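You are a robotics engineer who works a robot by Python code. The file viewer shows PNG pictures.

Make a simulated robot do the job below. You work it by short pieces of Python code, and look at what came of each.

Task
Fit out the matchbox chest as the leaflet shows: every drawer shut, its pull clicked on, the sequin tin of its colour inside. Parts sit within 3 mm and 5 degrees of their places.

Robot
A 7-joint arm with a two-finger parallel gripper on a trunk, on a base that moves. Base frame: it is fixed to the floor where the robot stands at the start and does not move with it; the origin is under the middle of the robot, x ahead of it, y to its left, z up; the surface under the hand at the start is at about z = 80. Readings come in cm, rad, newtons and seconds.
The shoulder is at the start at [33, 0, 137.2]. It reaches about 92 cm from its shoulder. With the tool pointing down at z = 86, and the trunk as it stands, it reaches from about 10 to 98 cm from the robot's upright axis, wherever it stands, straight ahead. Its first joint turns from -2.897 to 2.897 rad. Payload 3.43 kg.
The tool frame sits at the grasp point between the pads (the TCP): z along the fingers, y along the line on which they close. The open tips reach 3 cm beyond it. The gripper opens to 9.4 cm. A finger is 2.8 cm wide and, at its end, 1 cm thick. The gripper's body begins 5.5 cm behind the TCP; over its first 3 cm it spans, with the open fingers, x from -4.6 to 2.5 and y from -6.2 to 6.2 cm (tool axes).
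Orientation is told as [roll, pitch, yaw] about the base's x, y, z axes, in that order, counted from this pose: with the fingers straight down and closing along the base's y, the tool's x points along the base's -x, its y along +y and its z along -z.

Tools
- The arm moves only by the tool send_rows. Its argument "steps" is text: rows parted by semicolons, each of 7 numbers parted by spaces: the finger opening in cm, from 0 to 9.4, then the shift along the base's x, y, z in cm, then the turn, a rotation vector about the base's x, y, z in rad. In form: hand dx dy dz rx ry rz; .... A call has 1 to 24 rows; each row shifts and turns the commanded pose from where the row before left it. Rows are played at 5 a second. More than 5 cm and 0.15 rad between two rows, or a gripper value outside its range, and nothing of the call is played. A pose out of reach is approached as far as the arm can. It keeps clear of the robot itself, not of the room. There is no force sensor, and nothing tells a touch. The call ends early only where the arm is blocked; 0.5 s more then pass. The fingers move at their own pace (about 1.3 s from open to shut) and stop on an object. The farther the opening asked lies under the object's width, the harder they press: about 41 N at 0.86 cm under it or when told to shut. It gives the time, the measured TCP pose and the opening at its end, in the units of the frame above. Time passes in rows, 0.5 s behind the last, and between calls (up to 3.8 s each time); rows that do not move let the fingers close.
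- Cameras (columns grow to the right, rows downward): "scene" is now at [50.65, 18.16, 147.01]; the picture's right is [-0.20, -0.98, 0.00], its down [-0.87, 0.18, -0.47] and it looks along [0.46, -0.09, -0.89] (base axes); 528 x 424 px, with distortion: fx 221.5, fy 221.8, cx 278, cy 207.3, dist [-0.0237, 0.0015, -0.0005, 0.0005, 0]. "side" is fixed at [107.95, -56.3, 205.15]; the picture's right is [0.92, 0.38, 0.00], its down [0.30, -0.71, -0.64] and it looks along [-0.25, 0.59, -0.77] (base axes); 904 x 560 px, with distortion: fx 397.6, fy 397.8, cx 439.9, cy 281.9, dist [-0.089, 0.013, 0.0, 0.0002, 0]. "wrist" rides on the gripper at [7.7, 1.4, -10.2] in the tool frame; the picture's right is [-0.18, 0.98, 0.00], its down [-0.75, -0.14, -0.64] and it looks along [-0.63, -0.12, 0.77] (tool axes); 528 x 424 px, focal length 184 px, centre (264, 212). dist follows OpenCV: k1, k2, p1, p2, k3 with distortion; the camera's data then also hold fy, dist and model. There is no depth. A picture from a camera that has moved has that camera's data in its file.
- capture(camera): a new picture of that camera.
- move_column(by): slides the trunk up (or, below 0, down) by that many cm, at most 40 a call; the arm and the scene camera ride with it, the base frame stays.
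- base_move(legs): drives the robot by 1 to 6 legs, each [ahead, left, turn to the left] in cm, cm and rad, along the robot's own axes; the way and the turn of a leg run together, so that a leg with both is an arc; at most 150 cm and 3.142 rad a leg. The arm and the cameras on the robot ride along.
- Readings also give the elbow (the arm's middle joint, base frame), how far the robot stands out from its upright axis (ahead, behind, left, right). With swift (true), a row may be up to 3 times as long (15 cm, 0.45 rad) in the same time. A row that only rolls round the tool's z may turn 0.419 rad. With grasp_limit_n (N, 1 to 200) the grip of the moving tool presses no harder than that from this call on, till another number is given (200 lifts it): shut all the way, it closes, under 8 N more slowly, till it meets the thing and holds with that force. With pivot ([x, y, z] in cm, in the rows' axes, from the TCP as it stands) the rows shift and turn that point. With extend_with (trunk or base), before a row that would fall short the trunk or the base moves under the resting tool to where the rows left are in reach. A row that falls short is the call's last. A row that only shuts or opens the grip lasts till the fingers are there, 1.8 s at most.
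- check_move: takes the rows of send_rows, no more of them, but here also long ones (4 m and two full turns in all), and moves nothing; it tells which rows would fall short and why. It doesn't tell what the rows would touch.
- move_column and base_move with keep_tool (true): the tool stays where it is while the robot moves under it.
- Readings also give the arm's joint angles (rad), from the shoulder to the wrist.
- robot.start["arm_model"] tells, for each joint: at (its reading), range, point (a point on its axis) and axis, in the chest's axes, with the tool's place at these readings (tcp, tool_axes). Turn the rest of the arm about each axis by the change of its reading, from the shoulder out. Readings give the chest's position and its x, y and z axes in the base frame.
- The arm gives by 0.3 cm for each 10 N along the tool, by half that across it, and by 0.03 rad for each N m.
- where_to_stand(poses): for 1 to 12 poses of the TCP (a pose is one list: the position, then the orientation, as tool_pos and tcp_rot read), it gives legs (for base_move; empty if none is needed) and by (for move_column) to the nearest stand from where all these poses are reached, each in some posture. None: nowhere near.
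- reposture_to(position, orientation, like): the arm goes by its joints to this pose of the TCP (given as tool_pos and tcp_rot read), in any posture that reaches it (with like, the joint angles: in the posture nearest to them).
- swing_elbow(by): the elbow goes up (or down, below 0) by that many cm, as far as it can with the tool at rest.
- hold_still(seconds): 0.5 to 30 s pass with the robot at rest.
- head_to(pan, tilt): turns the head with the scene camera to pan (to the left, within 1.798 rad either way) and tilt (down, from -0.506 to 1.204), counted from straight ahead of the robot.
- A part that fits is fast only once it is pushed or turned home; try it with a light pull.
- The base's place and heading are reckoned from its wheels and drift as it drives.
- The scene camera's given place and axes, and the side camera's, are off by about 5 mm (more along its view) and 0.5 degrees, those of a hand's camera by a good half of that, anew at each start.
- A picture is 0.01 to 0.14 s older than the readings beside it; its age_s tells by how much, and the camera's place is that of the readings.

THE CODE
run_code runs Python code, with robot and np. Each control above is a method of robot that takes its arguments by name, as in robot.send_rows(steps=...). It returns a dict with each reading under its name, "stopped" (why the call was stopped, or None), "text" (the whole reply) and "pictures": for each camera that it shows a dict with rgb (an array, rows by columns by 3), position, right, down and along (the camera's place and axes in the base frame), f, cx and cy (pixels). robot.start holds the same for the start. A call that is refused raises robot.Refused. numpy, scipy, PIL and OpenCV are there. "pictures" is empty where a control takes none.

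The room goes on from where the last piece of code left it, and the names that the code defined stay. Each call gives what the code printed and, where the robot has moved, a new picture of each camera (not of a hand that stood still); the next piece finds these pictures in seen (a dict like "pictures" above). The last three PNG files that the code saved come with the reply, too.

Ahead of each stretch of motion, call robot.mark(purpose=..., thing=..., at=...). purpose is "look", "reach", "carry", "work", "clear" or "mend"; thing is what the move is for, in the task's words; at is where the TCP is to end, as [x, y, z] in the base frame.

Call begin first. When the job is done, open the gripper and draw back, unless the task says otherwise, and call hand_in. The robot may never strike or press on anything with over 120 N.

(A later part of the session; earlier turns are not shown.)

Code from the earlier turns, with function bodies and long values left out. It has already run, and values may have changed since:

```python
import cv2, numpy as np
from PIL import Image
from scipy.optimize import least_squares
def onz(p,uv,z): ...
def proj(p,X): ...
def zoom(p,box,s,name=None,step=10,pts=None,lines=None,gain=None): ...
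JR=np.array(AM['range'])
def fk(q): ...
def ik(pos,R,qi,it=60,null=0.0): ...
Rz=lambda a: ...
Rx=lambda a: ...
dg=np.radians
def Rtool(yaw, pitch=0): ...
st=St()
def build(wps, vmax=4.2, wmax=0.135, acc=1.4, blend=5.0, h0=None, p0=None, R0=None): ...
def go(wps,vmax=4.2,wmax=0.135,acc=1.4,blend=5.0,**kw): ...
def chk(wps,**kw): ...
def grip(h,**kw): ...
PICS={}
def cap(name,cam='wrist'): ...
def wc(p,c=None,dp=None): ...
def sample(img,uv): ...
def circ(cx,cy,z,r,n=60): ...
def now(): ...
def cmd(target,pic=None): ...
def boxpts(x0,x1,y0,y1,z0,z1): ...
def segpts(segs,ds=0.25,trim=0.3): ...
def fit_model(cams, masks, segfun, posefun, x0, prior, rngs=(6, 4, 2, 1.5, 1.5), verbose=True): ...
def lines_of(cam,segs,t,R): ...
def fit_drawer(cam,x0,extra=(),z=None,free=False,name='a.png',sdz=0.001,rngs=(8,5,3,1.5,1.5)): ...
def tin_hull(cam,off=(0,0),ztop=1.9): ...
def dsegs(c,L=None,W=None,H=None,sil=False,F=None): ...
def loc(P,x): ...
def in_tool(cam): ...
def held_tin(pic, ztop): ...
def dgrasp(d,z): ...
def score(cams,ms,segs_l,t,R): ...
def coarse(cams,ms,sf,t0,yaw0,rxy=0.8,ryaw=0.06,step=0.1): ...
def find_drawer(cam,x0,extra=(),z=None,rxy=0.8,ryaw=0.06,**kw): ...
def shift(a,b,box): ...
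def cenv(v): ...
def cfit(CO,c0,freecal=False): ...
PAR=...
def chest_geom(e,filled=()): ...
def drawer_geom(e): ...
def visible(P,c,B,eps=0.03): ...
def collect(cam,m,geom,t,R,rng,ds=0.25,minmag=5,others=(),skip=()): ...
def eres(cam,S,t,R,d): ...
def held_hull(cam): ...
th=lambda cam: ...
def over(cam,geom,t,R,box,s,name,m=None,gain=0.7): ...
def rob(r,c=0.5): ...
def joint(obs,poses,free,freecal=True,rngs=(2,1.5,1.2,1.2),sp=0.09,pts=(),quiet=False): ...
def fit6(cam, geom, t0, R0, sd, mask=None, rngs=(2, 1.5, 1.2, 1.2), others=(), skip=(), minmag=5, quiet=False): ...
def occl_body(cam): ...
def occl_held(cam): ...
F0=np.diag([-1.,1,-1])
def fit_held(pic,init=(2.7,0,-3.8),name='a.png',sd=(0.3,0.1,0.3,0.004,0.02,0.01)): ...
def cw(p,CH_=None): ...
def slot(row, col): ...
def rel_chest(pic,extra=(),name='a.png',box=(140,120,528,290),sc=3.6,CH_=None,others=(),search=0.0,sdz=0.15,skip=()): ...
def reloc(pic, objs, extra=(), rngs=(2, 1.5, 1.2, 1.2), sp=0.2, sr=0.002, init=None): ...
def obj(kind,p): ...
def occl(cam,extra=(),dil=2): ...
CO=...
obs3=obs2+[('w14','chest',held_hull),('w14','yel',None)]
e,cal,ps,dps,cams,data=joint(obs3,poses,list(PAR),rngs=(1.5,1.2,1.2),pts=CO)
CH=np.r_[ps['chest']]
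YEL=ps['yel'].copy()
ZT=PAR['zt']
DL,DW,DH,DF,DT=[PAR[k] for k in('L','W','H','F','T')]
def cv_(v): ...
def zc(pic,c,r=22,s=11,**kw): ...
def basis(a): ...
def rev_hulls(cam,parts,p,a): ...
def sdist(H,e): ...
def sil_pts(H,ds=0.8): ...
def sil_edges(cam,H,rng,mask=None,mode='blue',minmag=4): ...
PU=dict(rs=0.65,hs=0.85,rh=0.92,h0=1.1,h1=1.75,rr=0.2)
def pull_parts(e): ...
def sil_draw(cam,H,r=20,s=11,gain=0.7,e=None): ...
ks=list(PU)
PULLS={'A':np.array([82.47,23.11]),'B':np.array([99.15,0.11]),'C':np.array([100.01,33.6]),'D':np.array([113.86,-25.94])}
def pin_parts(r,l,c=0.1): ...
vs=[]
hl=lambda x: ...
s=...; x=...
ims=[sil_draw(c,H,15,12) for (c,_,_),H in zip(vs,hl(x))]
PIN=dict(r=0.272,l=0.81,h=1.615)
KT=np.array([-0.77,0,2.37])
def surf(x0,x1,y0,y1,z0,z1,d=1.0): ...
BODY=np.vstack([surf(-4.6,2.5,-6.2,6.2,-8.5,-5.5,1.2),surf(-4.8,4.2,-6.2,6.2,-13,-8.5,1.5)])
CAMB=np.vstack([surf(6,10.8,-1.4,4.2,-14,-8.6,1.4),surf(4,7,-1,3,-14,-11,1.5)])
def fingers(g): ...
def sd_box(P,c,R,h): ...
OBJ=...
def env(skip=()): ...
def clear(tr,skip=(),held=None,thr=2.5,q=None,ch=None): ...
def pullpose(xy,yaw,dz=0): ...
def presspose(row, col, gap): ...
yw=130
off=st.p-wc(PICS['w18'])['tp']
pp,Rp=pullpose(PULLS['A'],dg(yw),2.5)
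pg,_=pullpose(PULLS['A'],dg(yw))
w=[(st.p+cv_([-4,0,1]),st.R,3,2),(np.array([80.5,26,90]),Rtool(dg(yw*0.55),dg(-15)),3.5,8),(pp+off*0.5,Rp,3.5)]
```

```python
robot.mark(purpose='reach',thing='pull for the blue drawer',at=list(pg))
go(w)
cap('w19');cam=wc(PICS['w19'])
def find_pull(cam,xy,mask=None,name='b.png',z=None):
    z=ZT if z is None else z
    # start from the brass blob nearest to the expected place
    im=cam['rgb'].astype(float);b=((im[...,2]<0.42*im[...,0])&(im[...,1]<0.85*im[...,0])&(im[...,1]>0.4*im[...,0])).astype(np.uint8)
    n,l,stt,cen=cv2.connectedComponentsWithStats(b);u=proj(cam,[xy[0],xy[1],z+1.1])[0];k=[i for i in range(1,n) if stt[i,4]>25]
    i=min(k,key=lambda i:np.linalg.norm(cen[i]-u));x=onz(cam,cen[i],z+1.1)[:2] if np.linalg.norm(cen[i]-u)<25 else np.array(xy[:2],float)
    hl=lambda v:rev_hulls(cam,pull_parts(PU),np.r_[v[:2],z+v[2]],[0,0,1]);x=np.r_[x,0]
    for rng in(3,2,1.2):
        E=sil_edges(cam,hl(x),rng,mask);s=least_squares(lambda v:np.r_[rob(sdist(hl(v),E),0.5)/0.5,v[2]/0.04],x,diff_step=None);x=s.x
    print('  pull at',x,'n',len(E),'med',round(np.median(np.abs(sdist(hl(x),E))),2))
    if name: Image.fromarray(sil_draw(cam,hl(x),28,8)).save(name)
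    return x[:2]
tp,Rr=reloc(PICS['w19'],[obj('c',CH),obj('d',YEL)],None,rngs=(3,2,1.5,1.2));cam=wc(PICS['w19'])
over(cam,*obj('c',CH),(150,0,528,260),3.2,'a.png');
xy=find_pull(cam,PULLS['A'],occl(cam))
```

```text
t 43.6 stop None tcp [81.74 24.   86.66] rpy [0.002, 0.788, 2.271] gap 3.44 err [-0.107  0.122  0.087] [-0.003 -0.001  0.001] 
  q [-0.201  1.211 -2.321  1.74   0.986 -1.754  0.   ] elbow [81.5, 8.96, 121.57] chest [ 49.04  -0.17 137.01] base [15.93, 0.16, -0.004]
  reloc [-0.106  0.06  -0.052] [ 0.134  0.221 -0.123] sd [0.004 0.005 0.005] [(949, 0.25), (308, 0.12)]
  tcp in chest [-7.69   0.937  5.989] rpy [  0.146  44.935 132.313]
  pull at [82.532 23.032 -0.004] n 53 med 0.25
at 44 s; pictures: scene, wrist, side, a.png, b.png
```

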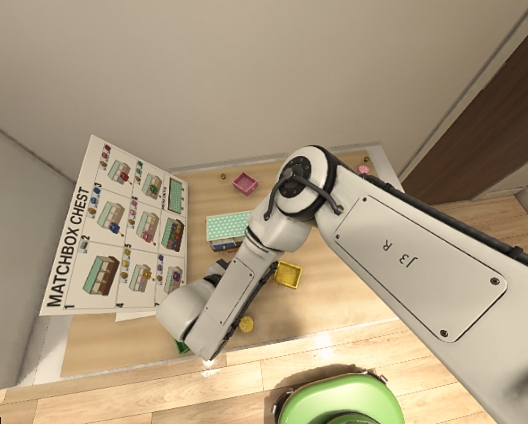

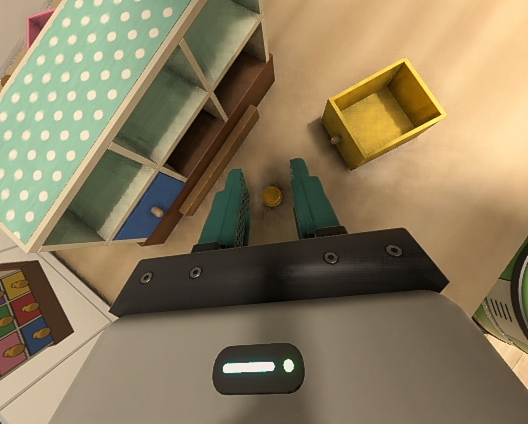

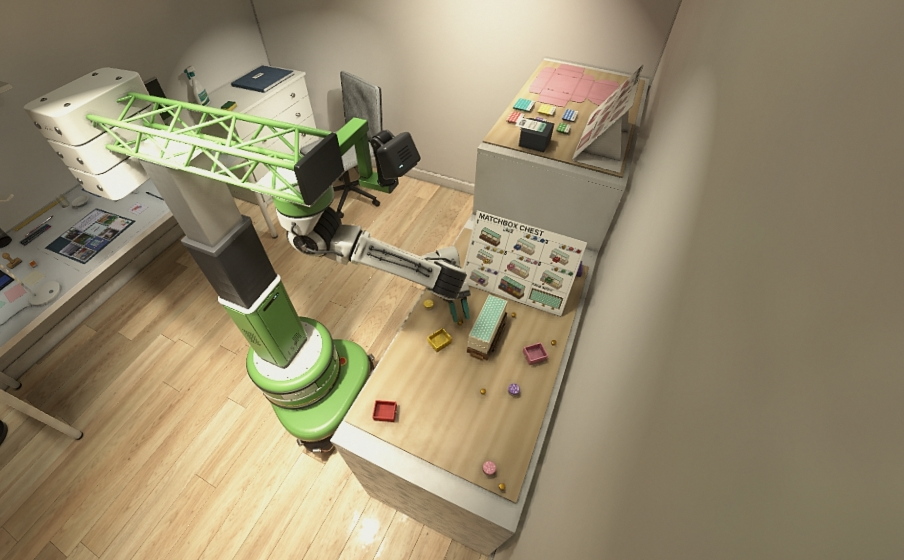

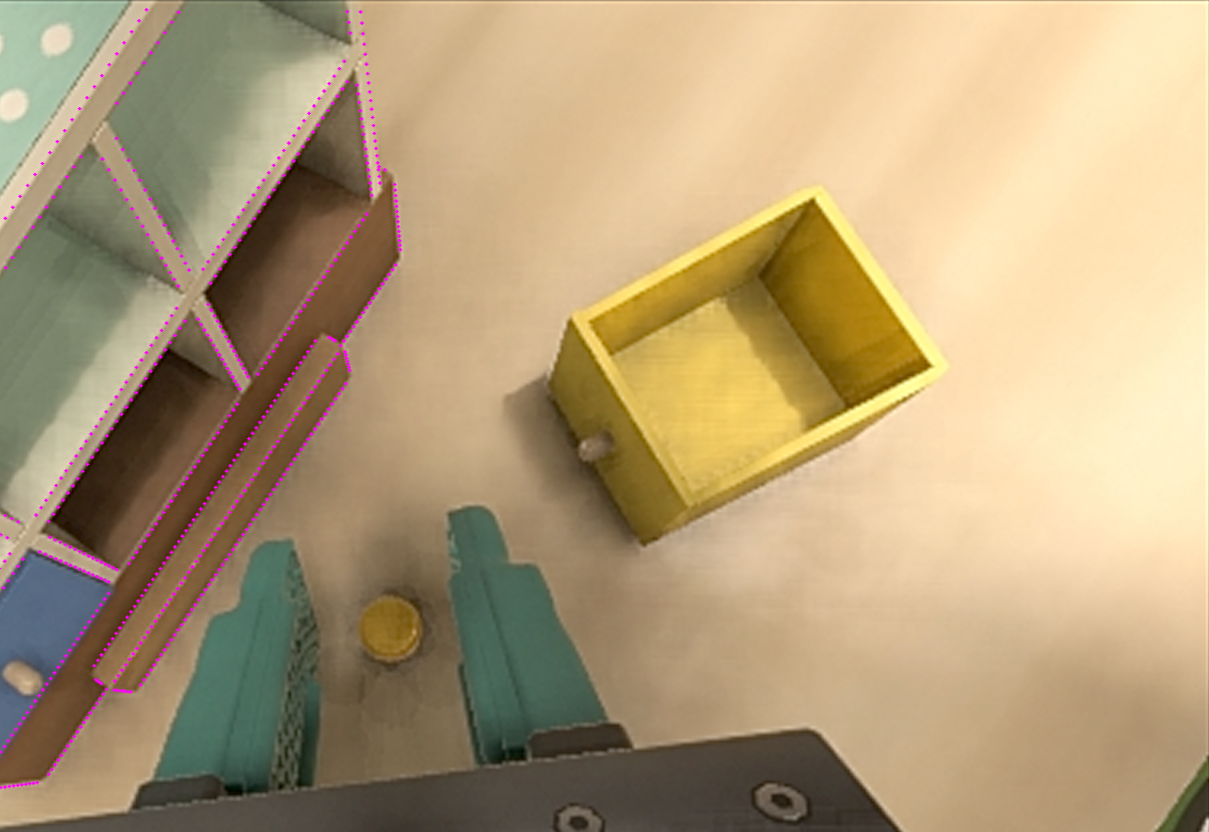

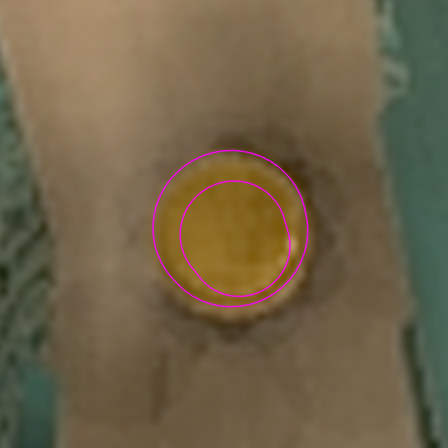

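```python
def drawer_in(row,col,x=0.0):
    y,z=slot(row,col);return cw([x+DL/2,y,z]),Rz(CH[2])
blue_h=lambda c:[cw([0,0,0])+boxpts(-0.9,0,5.7,6.9,3.9,5.1)@Rz(CH[2]).T]
obs4=obs3+[('w19','chest',blue_h),('w19','yel',None),('w18','chest',blue_h),('w18','yel',None),('w16','chest',held_hull),('w16','yel',None)]
e,cal,ps,dps,cams,data=joint(obs4,dict(chest=CH,yel=YEL,blue=ps['blue']),list(PAR),rngs=(1.5,1.2,1.2),pts=CO)
def sil_edges(cam,H,rng,mask=None,mode='brass',minmag=5):
    p,n=sil_pts(H);img=cam['rgb'].astype(float);o=np.arange(-rng-0.75,rng+0.76,0.25);pr=sample(img,p[:,None]+o[None,:,None]*n[:,None]);d=pr[:,4:]-pr[:,:-4];oo=o[2:-2]
    g=d[...,2] if mode=='blue' else (np.linalg.norm(d,axis=2) if mode=='col' else -(0.5*(d[...,0]+d[...,1])-d[...,2]))
    i=(g*np.exp(-0.5*(oo/(1.2*rng))**2))[:,1:-1].argmax(1)+1;k=np.arange(len(i))
    for _ in range(3): i=np.clip(i+(g[k,i+1]>g[k,i]).astype(int)-(g[k,i-1]>g[k,i]).astype(int),1,len(oo)-2)
    a,b,c_=g[k,i-1],g[k,i],g[k,i+1];den=np.minimum(a-2*b+c_,-1e-6);dd=oo[i]+0.25*np.clip(0.5*(a-c_)/den,-1,1);ok=(b>minmag)&(np.abs(dd)<rng)
    if mask is not None: q=np.clip(np.round(p).astype(int),0,[mask.shape[1]-1,mask.shape[0]-1]);ok&=~mask[q[:,1],q[:,0]]
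    return (p+dd[:,None]*n)[ok]
PAR.update(e);CAL=cal.copy();CH=np.r_[ps['chest']];YEL=ps['yel'].copy();ZT=PAR['zt'];DL,DW,DH,DF,DT=[PAR[k] for k in('L','W','H','F','T')]
for n,d in dps.items(): PICS[n]['dp']=d
cam=wc(PICS['w19']);print();print(find_pull(wc(PICS['w18']),PULLS['A'],name=None));xy=find_pull(cam,PULLS['A'],occl(cam))
over(cam,*obj('c',CH),(0,0,290,260),4,'a.png');
```

```text
{'zt': (80.64, 0.044), 'z0': (2.883, 0.012), 'hs': (3.361, 0.007), 't': (0.376, 0.004), 'ws': (5.919, 0.01), 'D': (7.161, 0.017), 'pm': (0.57, 0.012), 'Dp': (7.935, 0.02), 'cl': (6.118, 0.016), 'cg': (0.126, 0.014), 'cw': (0.767, 0.011), 'chh': (1.548, 0.017), 'csl': (2.4, 0.5), 'L': (6.773, 0.012), 'W': (5.769, 0.01), 'H': (2.969, 0.011), 'F': (0.184, 0.01), 'T': (0.298, 0.003)}
cal [-0.529 -0.45   0.671  0.    -0.003 -0.   ] [0.021 0.016 0.032 0.001 0.001 0.001]
{'chest': (array([89.278, 22.76 ]), np.float64(-2.39)), 'yel': (array([78.359, 12.687]), np.float64(-120.93)), 'blue': (array([102.662,  -7.778]), np.float64(135.44))}
{'w1': [0.02, 0.03, -0.02], 'w10': [0.08, -0.04, 0.05], 'w11': [0.07, -0.04, 0.0], 'w13': [0.01, -0.01, 0.01], 'w14': [-0.09, -0.08, 0.01], 'w16': [0.01, 0.02, 0.02], 'w18': [-0.12, 0.01, -0.07], 'w19': [-0.07, 0.03, -0.04], 'w2': [0.03, 0.03, -0.02], 'w3': [0.08, -0.06, 0.03], 'w6': [-0.04, 0.03, -0.0], 'w7': [0.02, 0.08, 0.02]}
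w2 chest 220 0.15; w6 chest 139 0.24; w7 chest 83 0.31; w13 chest 406 0.15; w2 yel 161 0.07; w3 yel 76 0.09; w13 yel 183 0.06; w2 blue 223 0.09; w6 blue 125 0.14; w7 blue 109 0.14; w10 blue 222 0.15; w11 blue 134 0.13; w14 chest 102 0.15; w14 yel 220 0.13; w19 chest 747 0.19; w19 yel 248 0.1; w18 chest 463 0.15; w18 yel 126 0.09; w16 chest 341 0.18; w16 yel 131 0.11; 
  pull at [82.462 23.151 -0.016] n 56 med 0.17
[82.462 23.151]
  pull at [82.529 23.063 -0.021] n 77 med 0.19
at 44 s; pictures: b.png, a.png
```

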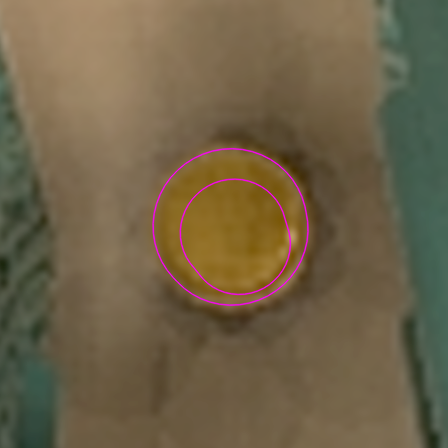

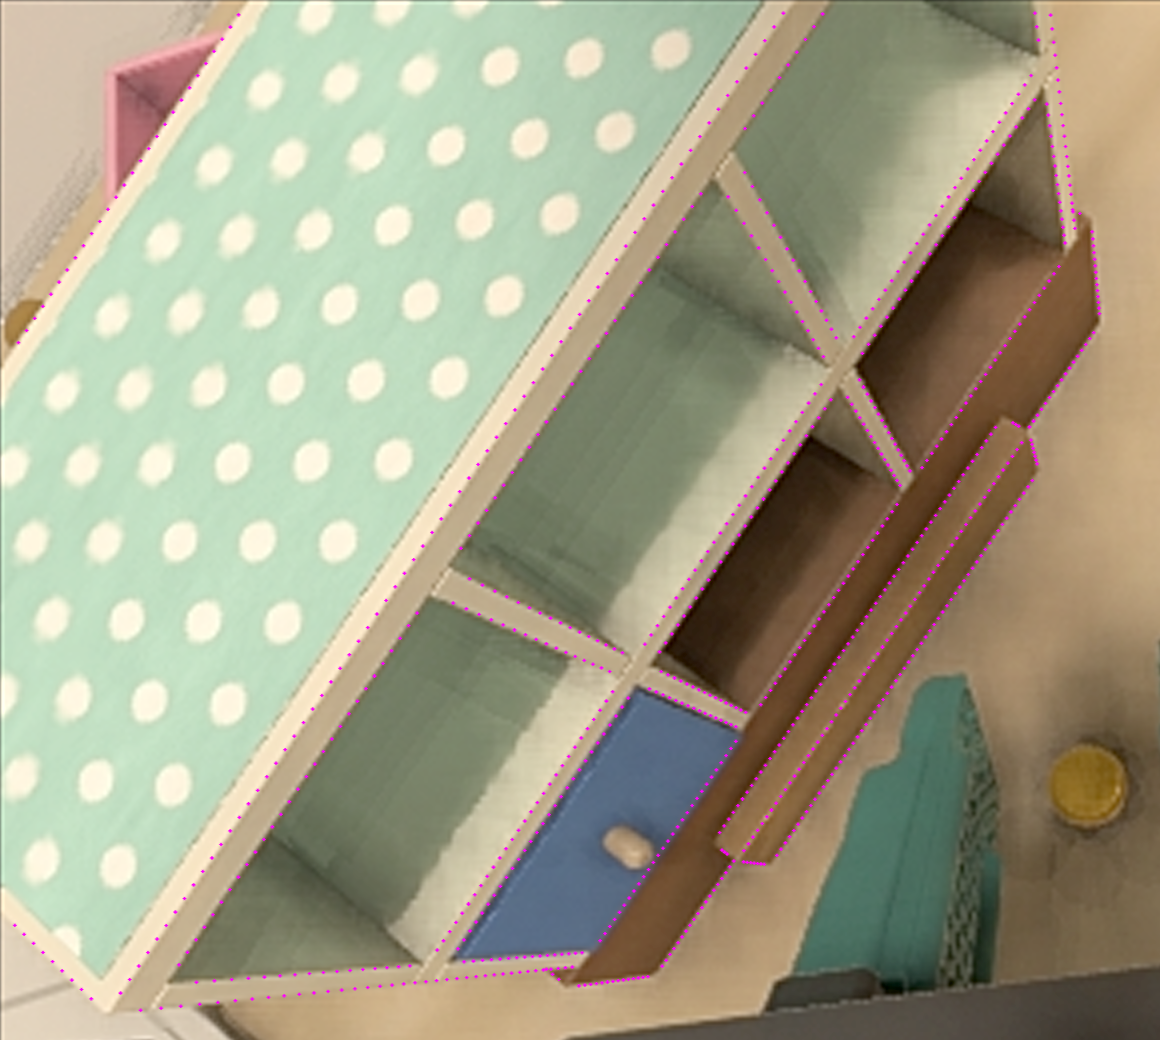

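```python
def find_pin(cam,row,col,mask=None,name=None,sd=(0.15,0.1,0.03),x0=(0,0,0)):
    y,z=slot(row,col);hl=lambda v:rev_hulls(cam,pin_parts(PIN['r'],PIN['l']),cw([v[0],y+v[1],z+PIN['h']+v[2]]),-cv_([1,0,0]));x=np.array(x0,float)
    for rng in(2.5,2,1.2):
        E=sil_edges(cam,hl(x),rng,mask,'col',8);s=least_squares(lambda v:np.r_[rob(sdist(hl(v),E),0.5)/0.5,v/np.array(sd)],x);x=s.x
    print('  pin offset',x,'n',len(E),'med',round(np.median(np.abs(sdist(hl(x),E))),2))
    if name: Image.fromarray(sil_draw(cam,hl(x),20,11)).save(name)
    return x
find_pin(cam,0,0);find_pin(wc(PICS['w18']),0,0)
PULLS['A']=xy+[-0.02,0.02];pg,Rp=pullpose(PULLS['A'],dg(yw))
go([(st.p+pg-cam['tp'],st.R,3.0)],acc=0.7)
cap('w20')
tp,Rr=reloc(PICS['w20'],[obj('c',CH),obj('d',YEL)],blue_h,init=PICS['w19']['dp']);cam=wc(PICS['w20'])
xy=find_pull(cam,PULLS['A'],occl(cam,dil=1));print('head in tool',cam['tR'].T@(np.r_[xy,ZT+1.245]-cam['tp']))
```

```text
pin offset [-0.049  0.054 -0.005] n 45 med 0.18
  pin offset [-0.073  0.005 -0.005] n 34 med 0.19
t 45.4 stop None tcp [81.86 23.95 84.05] rpy [0.004, 0.788, 2.273] gap 2.97 err [-0.126  0.137 -0.025] [-0.004  0.     0.001] 
  q [-0.227  1.171 -2.349  1.658  0.965 -1.702 -0.014] elbow [80.7, 9.81, 120.33] chest [ 48.99  -0.04 137.27] base [15.93, 0.16, -0.004]
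  reloc [-0.113  0.037 -0.059] [0.07  0.092 0.095] sd [0.004 0.004 0.004] [(727, 0.2), (313, 0.12)]
  tcp in chest [-7.508  0.861  3.378] rpy [  0.192  45.035 132.754]
  pull at [82.502 23.048  0.017] n 91 med 0.15
head in tool [-0.718  0.04   2.301]
at 45 s; pictures: scene, wrist, side, b.png
```

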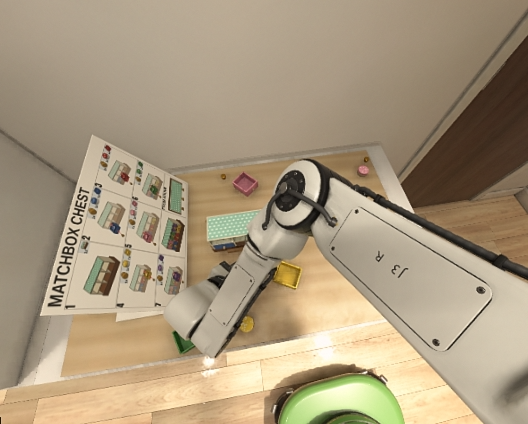

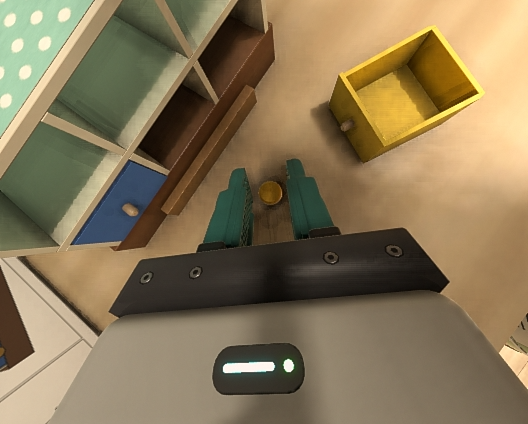

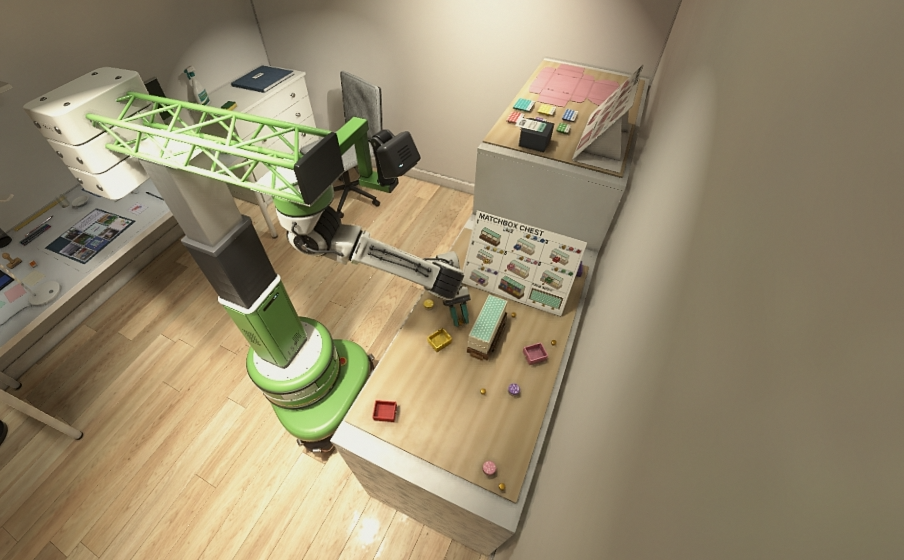

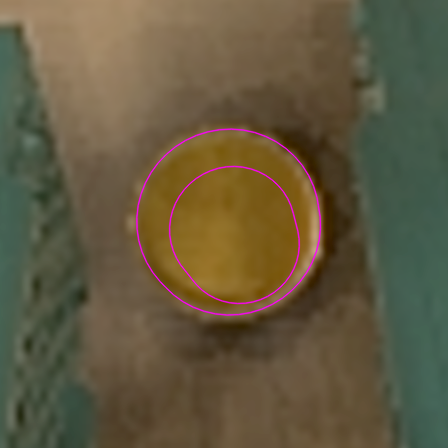

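```python
grip(0,grasp_limit_n=40)
cap('w21')
tp,Rr=reloc(PICS['w21'],[obj('c',CH),obj('d',YEL)],blue_h,init=PICS['w20']['dp']);cam=wc(PICS['w21'])
xy=find_pull(cam,PULLS['A'],occl(cam,dil=0));print('head in tool',cam['tR'].T@(np.r_[xy,ZT+1.245]-cam['tp']))
Image.fromarray(np.hstack([zoom(PICS[n],(245,168,295,218),13,gain=0.7,step=5) for n in('w20','w21')])).save('a.png')
```

```text
t 46.0 stop None tcp [81.88 23.96 84.03] rpy [0.004, 0.788, 2.273] gap 1.63 err [-0.106  0.147 -0.045] [-0.004  0.     0.001] 
  q [-0.227  1.171 -2.349  1.656  0.965 -1.7   -0.016] elbow [80.7, 9.81, 120.33] chest [ 48.99  -0.05 137.27] base [15.93, 0.16, -0.004]
  reloc [-0.093  0.039 -0.02 ] [0.067 0.08  0.09 ] sd [0.004 0.004 0.004] [(730, 0.2), (310, 0.11)]
  tcp in chest [-7.464  0.874  3.398] rpy [  0.192  45.061 132.743]
  pull at [82.68  23.656  0.001] n 19 med 0.37
head in tool [-0.993 -0.447  2.051]
at 46 s; pictures: scene, wrist, side, b.png, a.png
```

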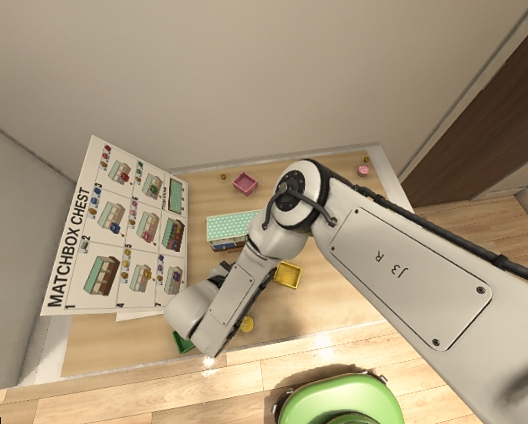

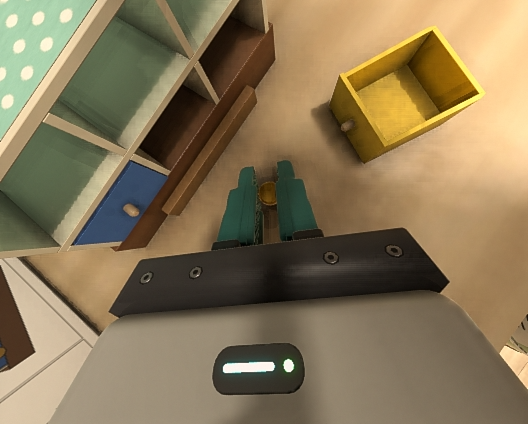

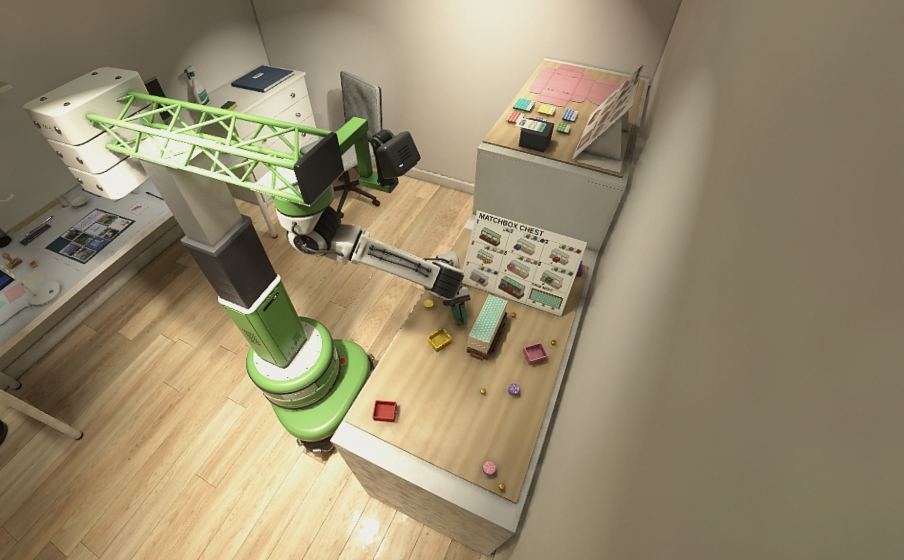

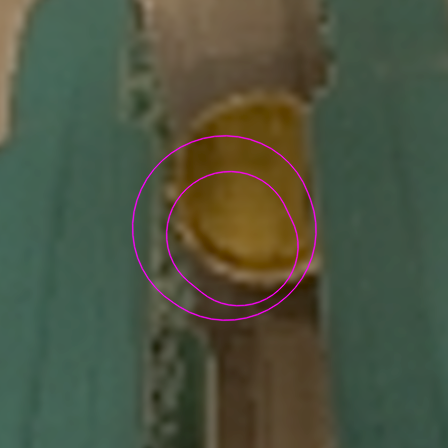

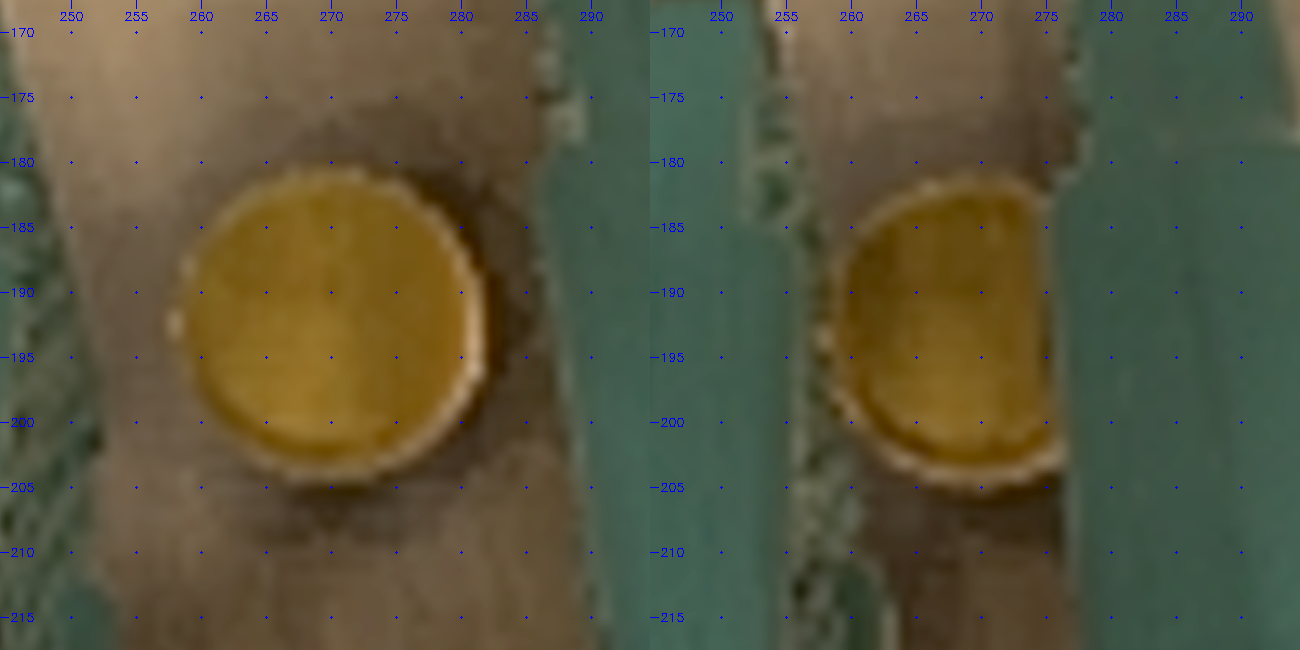

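```python
AX=np.array([-1,0,1.])/np.sqrt(2)
def held_pull(pic,k0,name='b.png',sda=0.03):
    cam=wc(pic);m=np.zeros(cam['rgb'].shape[:2],bool);m[:,274:]=True;m[:,:257]=True
    U=np.array([[1,0,1.]/np.sqrt(2),[0,1,0],AX]).T
    hl=lambda v:rev_hulls(cam,pull_parts(PU),cam['tp']+cam['tR']@(k0+U@v+1.245*AX),-cam['tR']@AX);x=np.zeros(3)
    for rng in(2.5,1.5,1.2):
        E=sil_edges(cam,hl(x),rng,m,'brass',4);s=least_squares(lambda v:np.r_[rob(sdist(hl(v),E),0.5)/0.5,v/[0.3,0.03,sda]],x);x=s.x
    k=k0+U@x;print('  head in tool',k,'d',x,'n',len(E),'med',round(np.median(np.abs(sdist(hl(x),E))),2))
    if name: Image.fromarray(sil_draw(cam,hl(x),24,10)).save(name)
    return k
K1=held_pull(PICS['w21'],np.array([-0.718,0.0,2.301]),None)
def presspose(row,col,gap,k=None,pin=(0,0,0)):
    k=KT if k is None else k;y,z=slot(row,col);R=Rtool(CH[2],dg(45));return cw([-gap-1.245,y+pin[1],z+PIN['h']+pin[2]])-R@k,R
OBJ.pop('A')
pi,Ri=presspose(0,0,2.3,K1,(0,0.04,0));off=np.array([0.1,-0.05,0.0])
w=[(st.p+[0,0,3],st.R,0,2),(np.array([81,27,89]),Rtool(dg(yw*0.4),dg(5)),0,8),(pi+off,Ri,0)]
clear(build(w));chk(w)
robot.mark(purpose='carry',thing='pull for the blue drawer',at=list(presspose(0,0,0,K1)[0]))
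go(w)
cap('w22');cam=wc(PICS['w22'])
K1b=held_pull(PICS['w22'],K1)
zoom(cam,(130,110,410,270),5,'a.png',gain=0.7)
```

```text
head in tool [-0.738 -0.047  2.257] d [-0.046 -0.047 -0.017] n 57 med 0.15
  rows 24 ik err 0.0 joint margin 0.22 q [ 0.27  0.7  -2.14  1.7  -0.15 -1.6   1.96] | near: fing-table 1.3@0, cam-ytin 1.9@23, fing-plinth 2.2@23, fing-chest 2.4@23, cam-green 2.4@23, cam-table 4.0@23
24 rows; every row is in reach
  my ik [ 0.27  0.7  -2.14  1.7  -0.15 -1.6   1.96] 0.0 elbow [ 71.  -3. 108.] lowest 108
t 51.2 stop None tcp [83.83 29.55 86.25] rpy [0.003, -0.784, -0.045] gap 1.63 err [-0.156  0.227  0.038] [ 0.002  0.001 -0.001] 
  q [ 0.332  0.574 -2.065  1.682 -0.262 -1.583  1.82 ] elbow [67.77, -3.28, 104.9] chest [ 49.11  -0.1  137.03] base [15.93, 0.16, -0.004]
  head in tool [-0.726 -0.019  2.262] d [ 0.013  0.028 -0.005] n 56 med 0.29
at 51 s; pictures: scene, wrist, side, b.png, a.png
```

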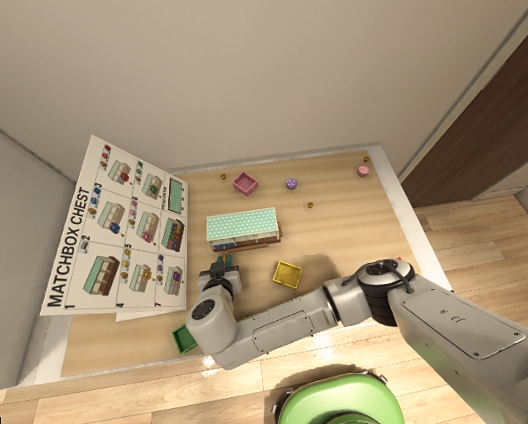

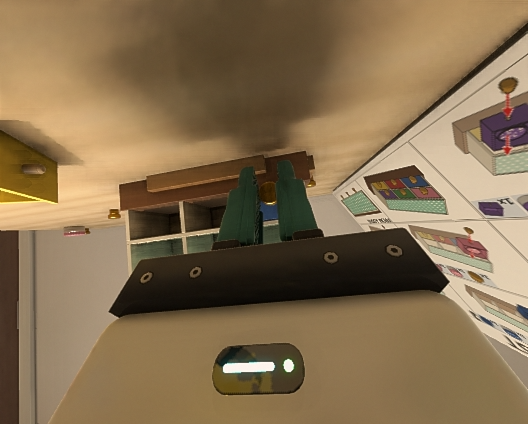

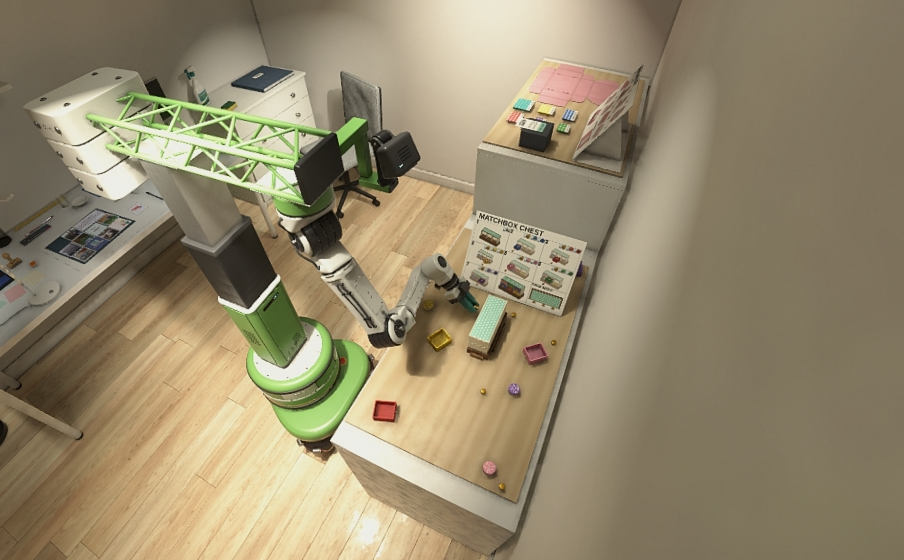

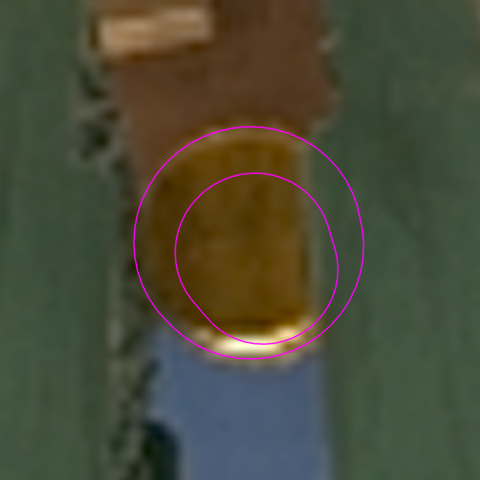

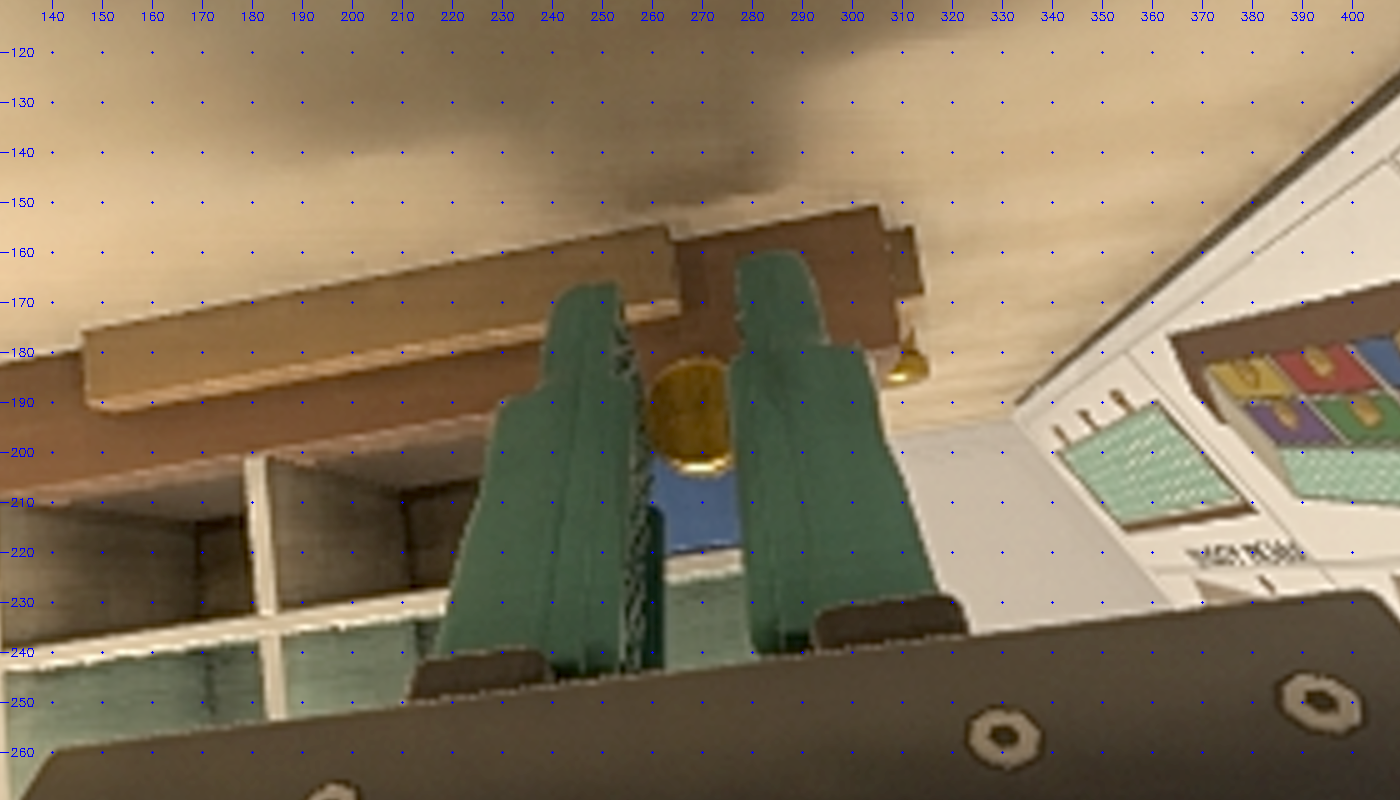

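```python
def pull_h(cam,k=None): 
    k=KT if k is None else k;return [cam['tp']+(k+boxpts(-1,1,-1,1,-1,1))@cam['tR'].T]
def sock(pic,k,row,col,objs=None,extra=None,pin=(0,0,0),init=None,rngs=(3,2,1.5,1.2)):
    tp,Rr=reloc(pic,objs or [obj('c',CH)],lambda c:pull_h(c,k)+(extra(c) if extra else []),init=init,rngs=rngs)
    y,z=slot(row,col);s=tp+Rr@(k+1.245*AX)-[0,y+pin[1],z+PIN['h']+pin[2]];a=Rr@AX
    print('  socket from pin foot',s,'axis deg',np.degrees(a[1:]));return s
K1=0.5*(K1+K1b);K1[1]=-0.01
s1=sock(PICS['w22'],K1,0,0,pin=(0,0.04,0))
s1b=sock(PICS['w22'],K1,0,0,[obj('c',CH),obj('d',YEL)],pin=(0,0.04,0))
over(wc(PICS['w22']),*obj('c',CH),(105,140,325,285),6,'a.png');
```

```text
reloc [-0.073 -0.103 -0.091] [ 0.046  0.033 -0.054] sd [0.025 0.017 0.016] [(520, 0.23)]
  tcp in chest [-5.777  6.411  5.434] rpy [  0.24  -44.867  -0.226]
  socket from pin foot [-2.42   0.065 -0.153] axis deg [-0.057 -0.132]
  reloc [-0.095 -0.093 -0.083] [ 0.024  0.072 -0.043] sd [0.022 0.016 0.011] [(518, 0.23), (92, 0.14)]
  tcp in chest [-5.799  6.42   5.442] rpy [  0.206 -44.829  -0.192]
  socket from pin foot [-2.442  0.074 -0.147] axis deg [-0.046 -0.171]
at 51 s; pictures: a.png
```

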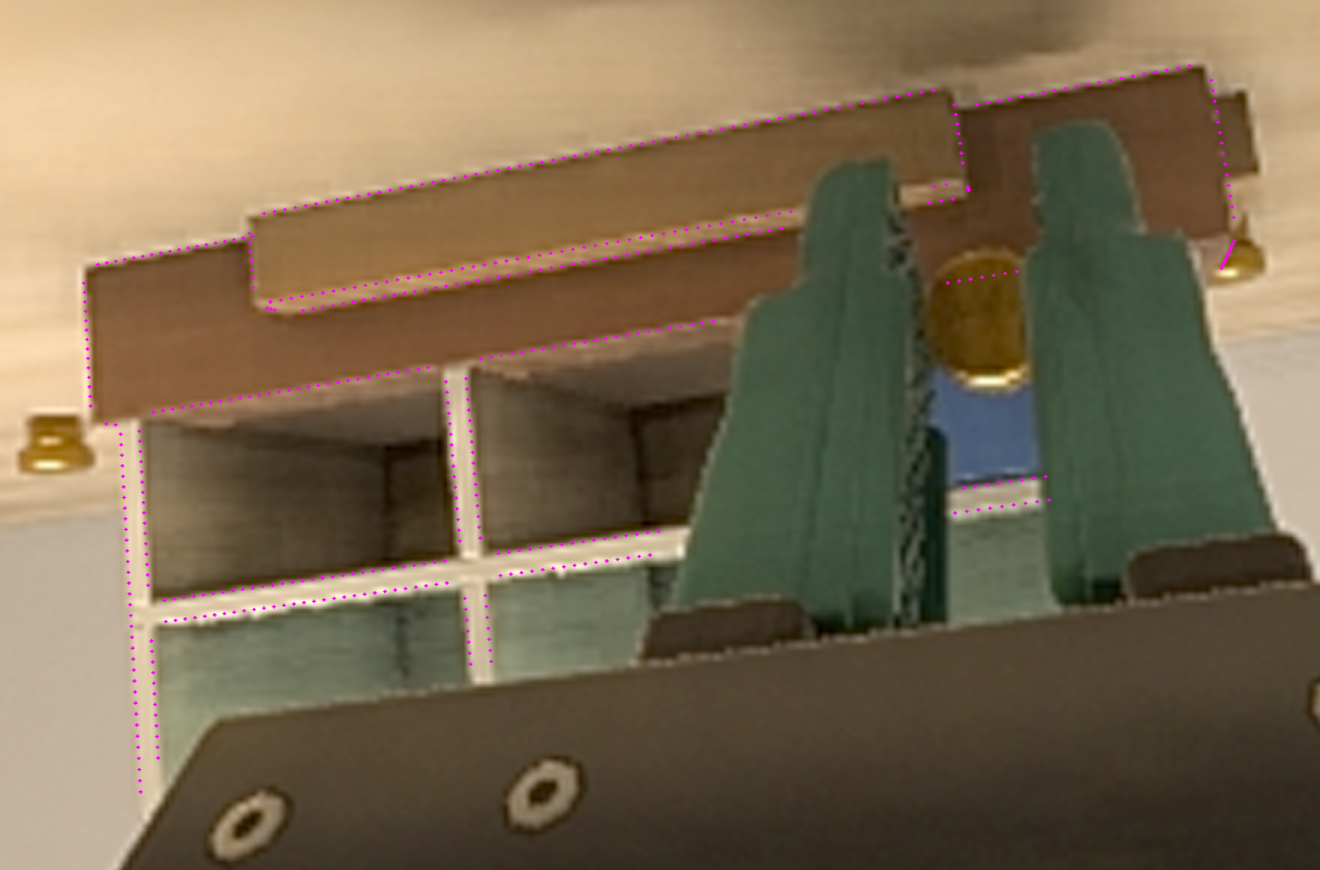

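```python
s=0.5*(s1+s1b)
go([(st.p+cv_([-1.1-s[0],-s[1],-s[2]]),st.R,0)],vmax=0.8,acc=0.5)
cap('w23')
s1=sock(PICS['w23'],K1,0,0,pin=(0,0.04,0),init=PICS['w22']['dp'])
held_pull(PICS['w23'],K1)
```

```text
t 52.2 stop None tcp [85.14 29.39 86.46] rpy [0.003, -0.783, -0.043] gap 1.63 err [-0.173  0.193  0.098] [0.002 0.002 0.001] 
  q [ 0.33   0.586 -2.042  1.67  -0.248 -1.562  1.805] elbow [68.14, -3.53, 105.4] chest [ 49.11  -0.11 137.03] base [15.93, 0.17, -0.004]
  reloc [-0.071 -0.172 -0.137] [-0.013 -0.009 -0.067] sd [0.021 0.015 0.013] [(552, 0.22)]
  tcp in chest [-4.48   6.343  5.616] rpy [  0.176 -44.722  -0.265]
  socket from pin foot [-1.125 -0.008  0.021] axis deg [-0.141 -0.278]
  head in tool [-0.738  0.003  2.249] d [-0.012  0.013 -0.004] n 55 med 0.15
at 52 s; pictures: scene, wrist, side, b.png
```

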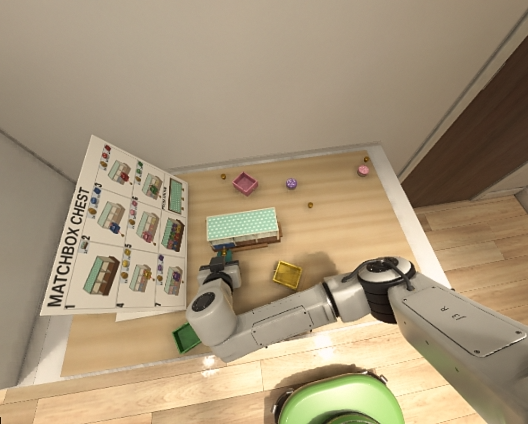

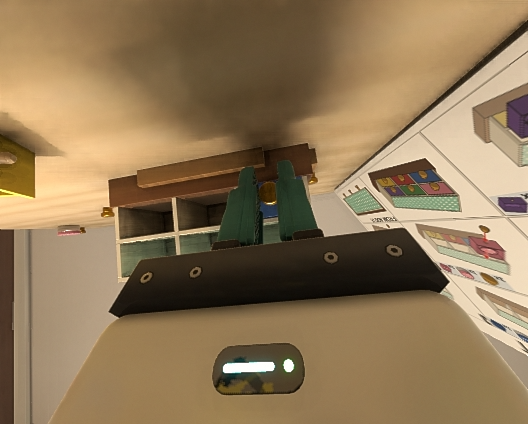

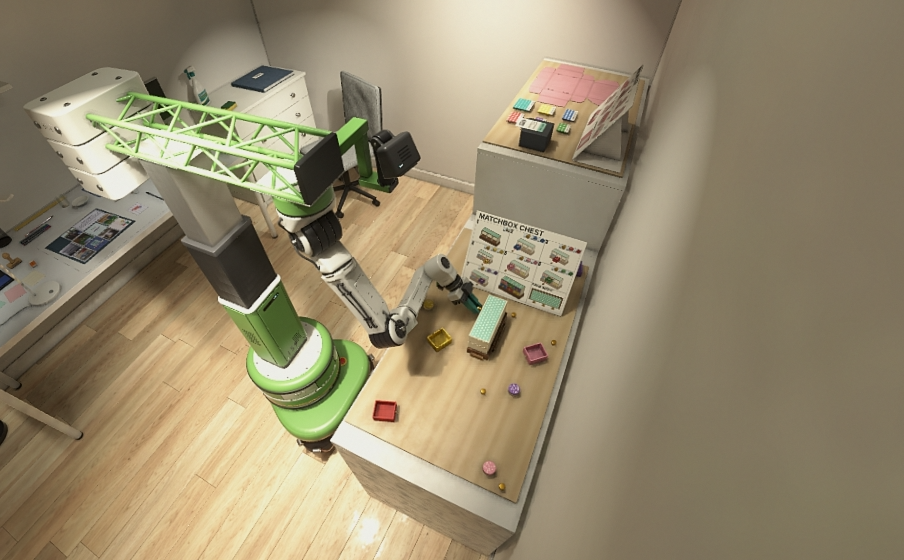

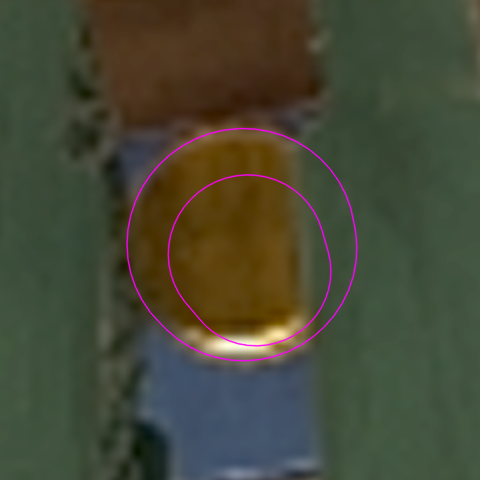

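```python
robot.mark(purpose='work',thing='pull for the blue drawer',at=list(presspose(0,0,0,K1)[0]))
pref=st.p.copy();sref=s1.copy()
go([(st.p+cv_([1.1,0,-0.01]),st.R,0)],vmax=0.3,acc=0.3)
cap('w24')
s2=sock(PICS['w24'],K1,0,0,pin=(0,0.04,0),init=PICS['w23']['dp'])
held_pull(PICS['w24'],K1)
print('far shifts',shift(PICS['w23'],PICS['w24'],(55,222,92,240)))
zoom(PICS['w24'],(220,135,335,250),9,'a.png',gain=0.7)
```

```text
t 53.4 stop None tcp [86.23 29.33 86.52] rpy [0.002, -0.782, -0.043] gap 1.63 err [-0.182  0.178  0.168] [0.002 0.003 0.   ] 
  q [ 0.321  0.606 -2.03   1.656 -0.225 -1.545  1.805] elbow [68.98, -3.27, 105.69] chest [ 49.04  -0.22 137.14] base [15.92, 0.16, -0.004]
  reloc [-0.081 -0.055 -0.207] [-0.055  0.001 -0.039] sd [0.019 0.012 0.011] [(584, 0.26)]
  tcp in chest [-3.418  6.317  5.603] rpy [  0.147 -44.684  -0.149]
  socket from pin foot [-0.064 -0.029  0.006] axis deg [-0.045 -0.316]
  head in tool [-0.719 -0.014  2.255] d [ 0.007 -0.004 -0.012] n 56 med 0.28
far shifts (array([-5.08, -0.08], dtype=float32), 0.98)
at 53 s; pictures: scene, wrist, side, b.png, a.png
```

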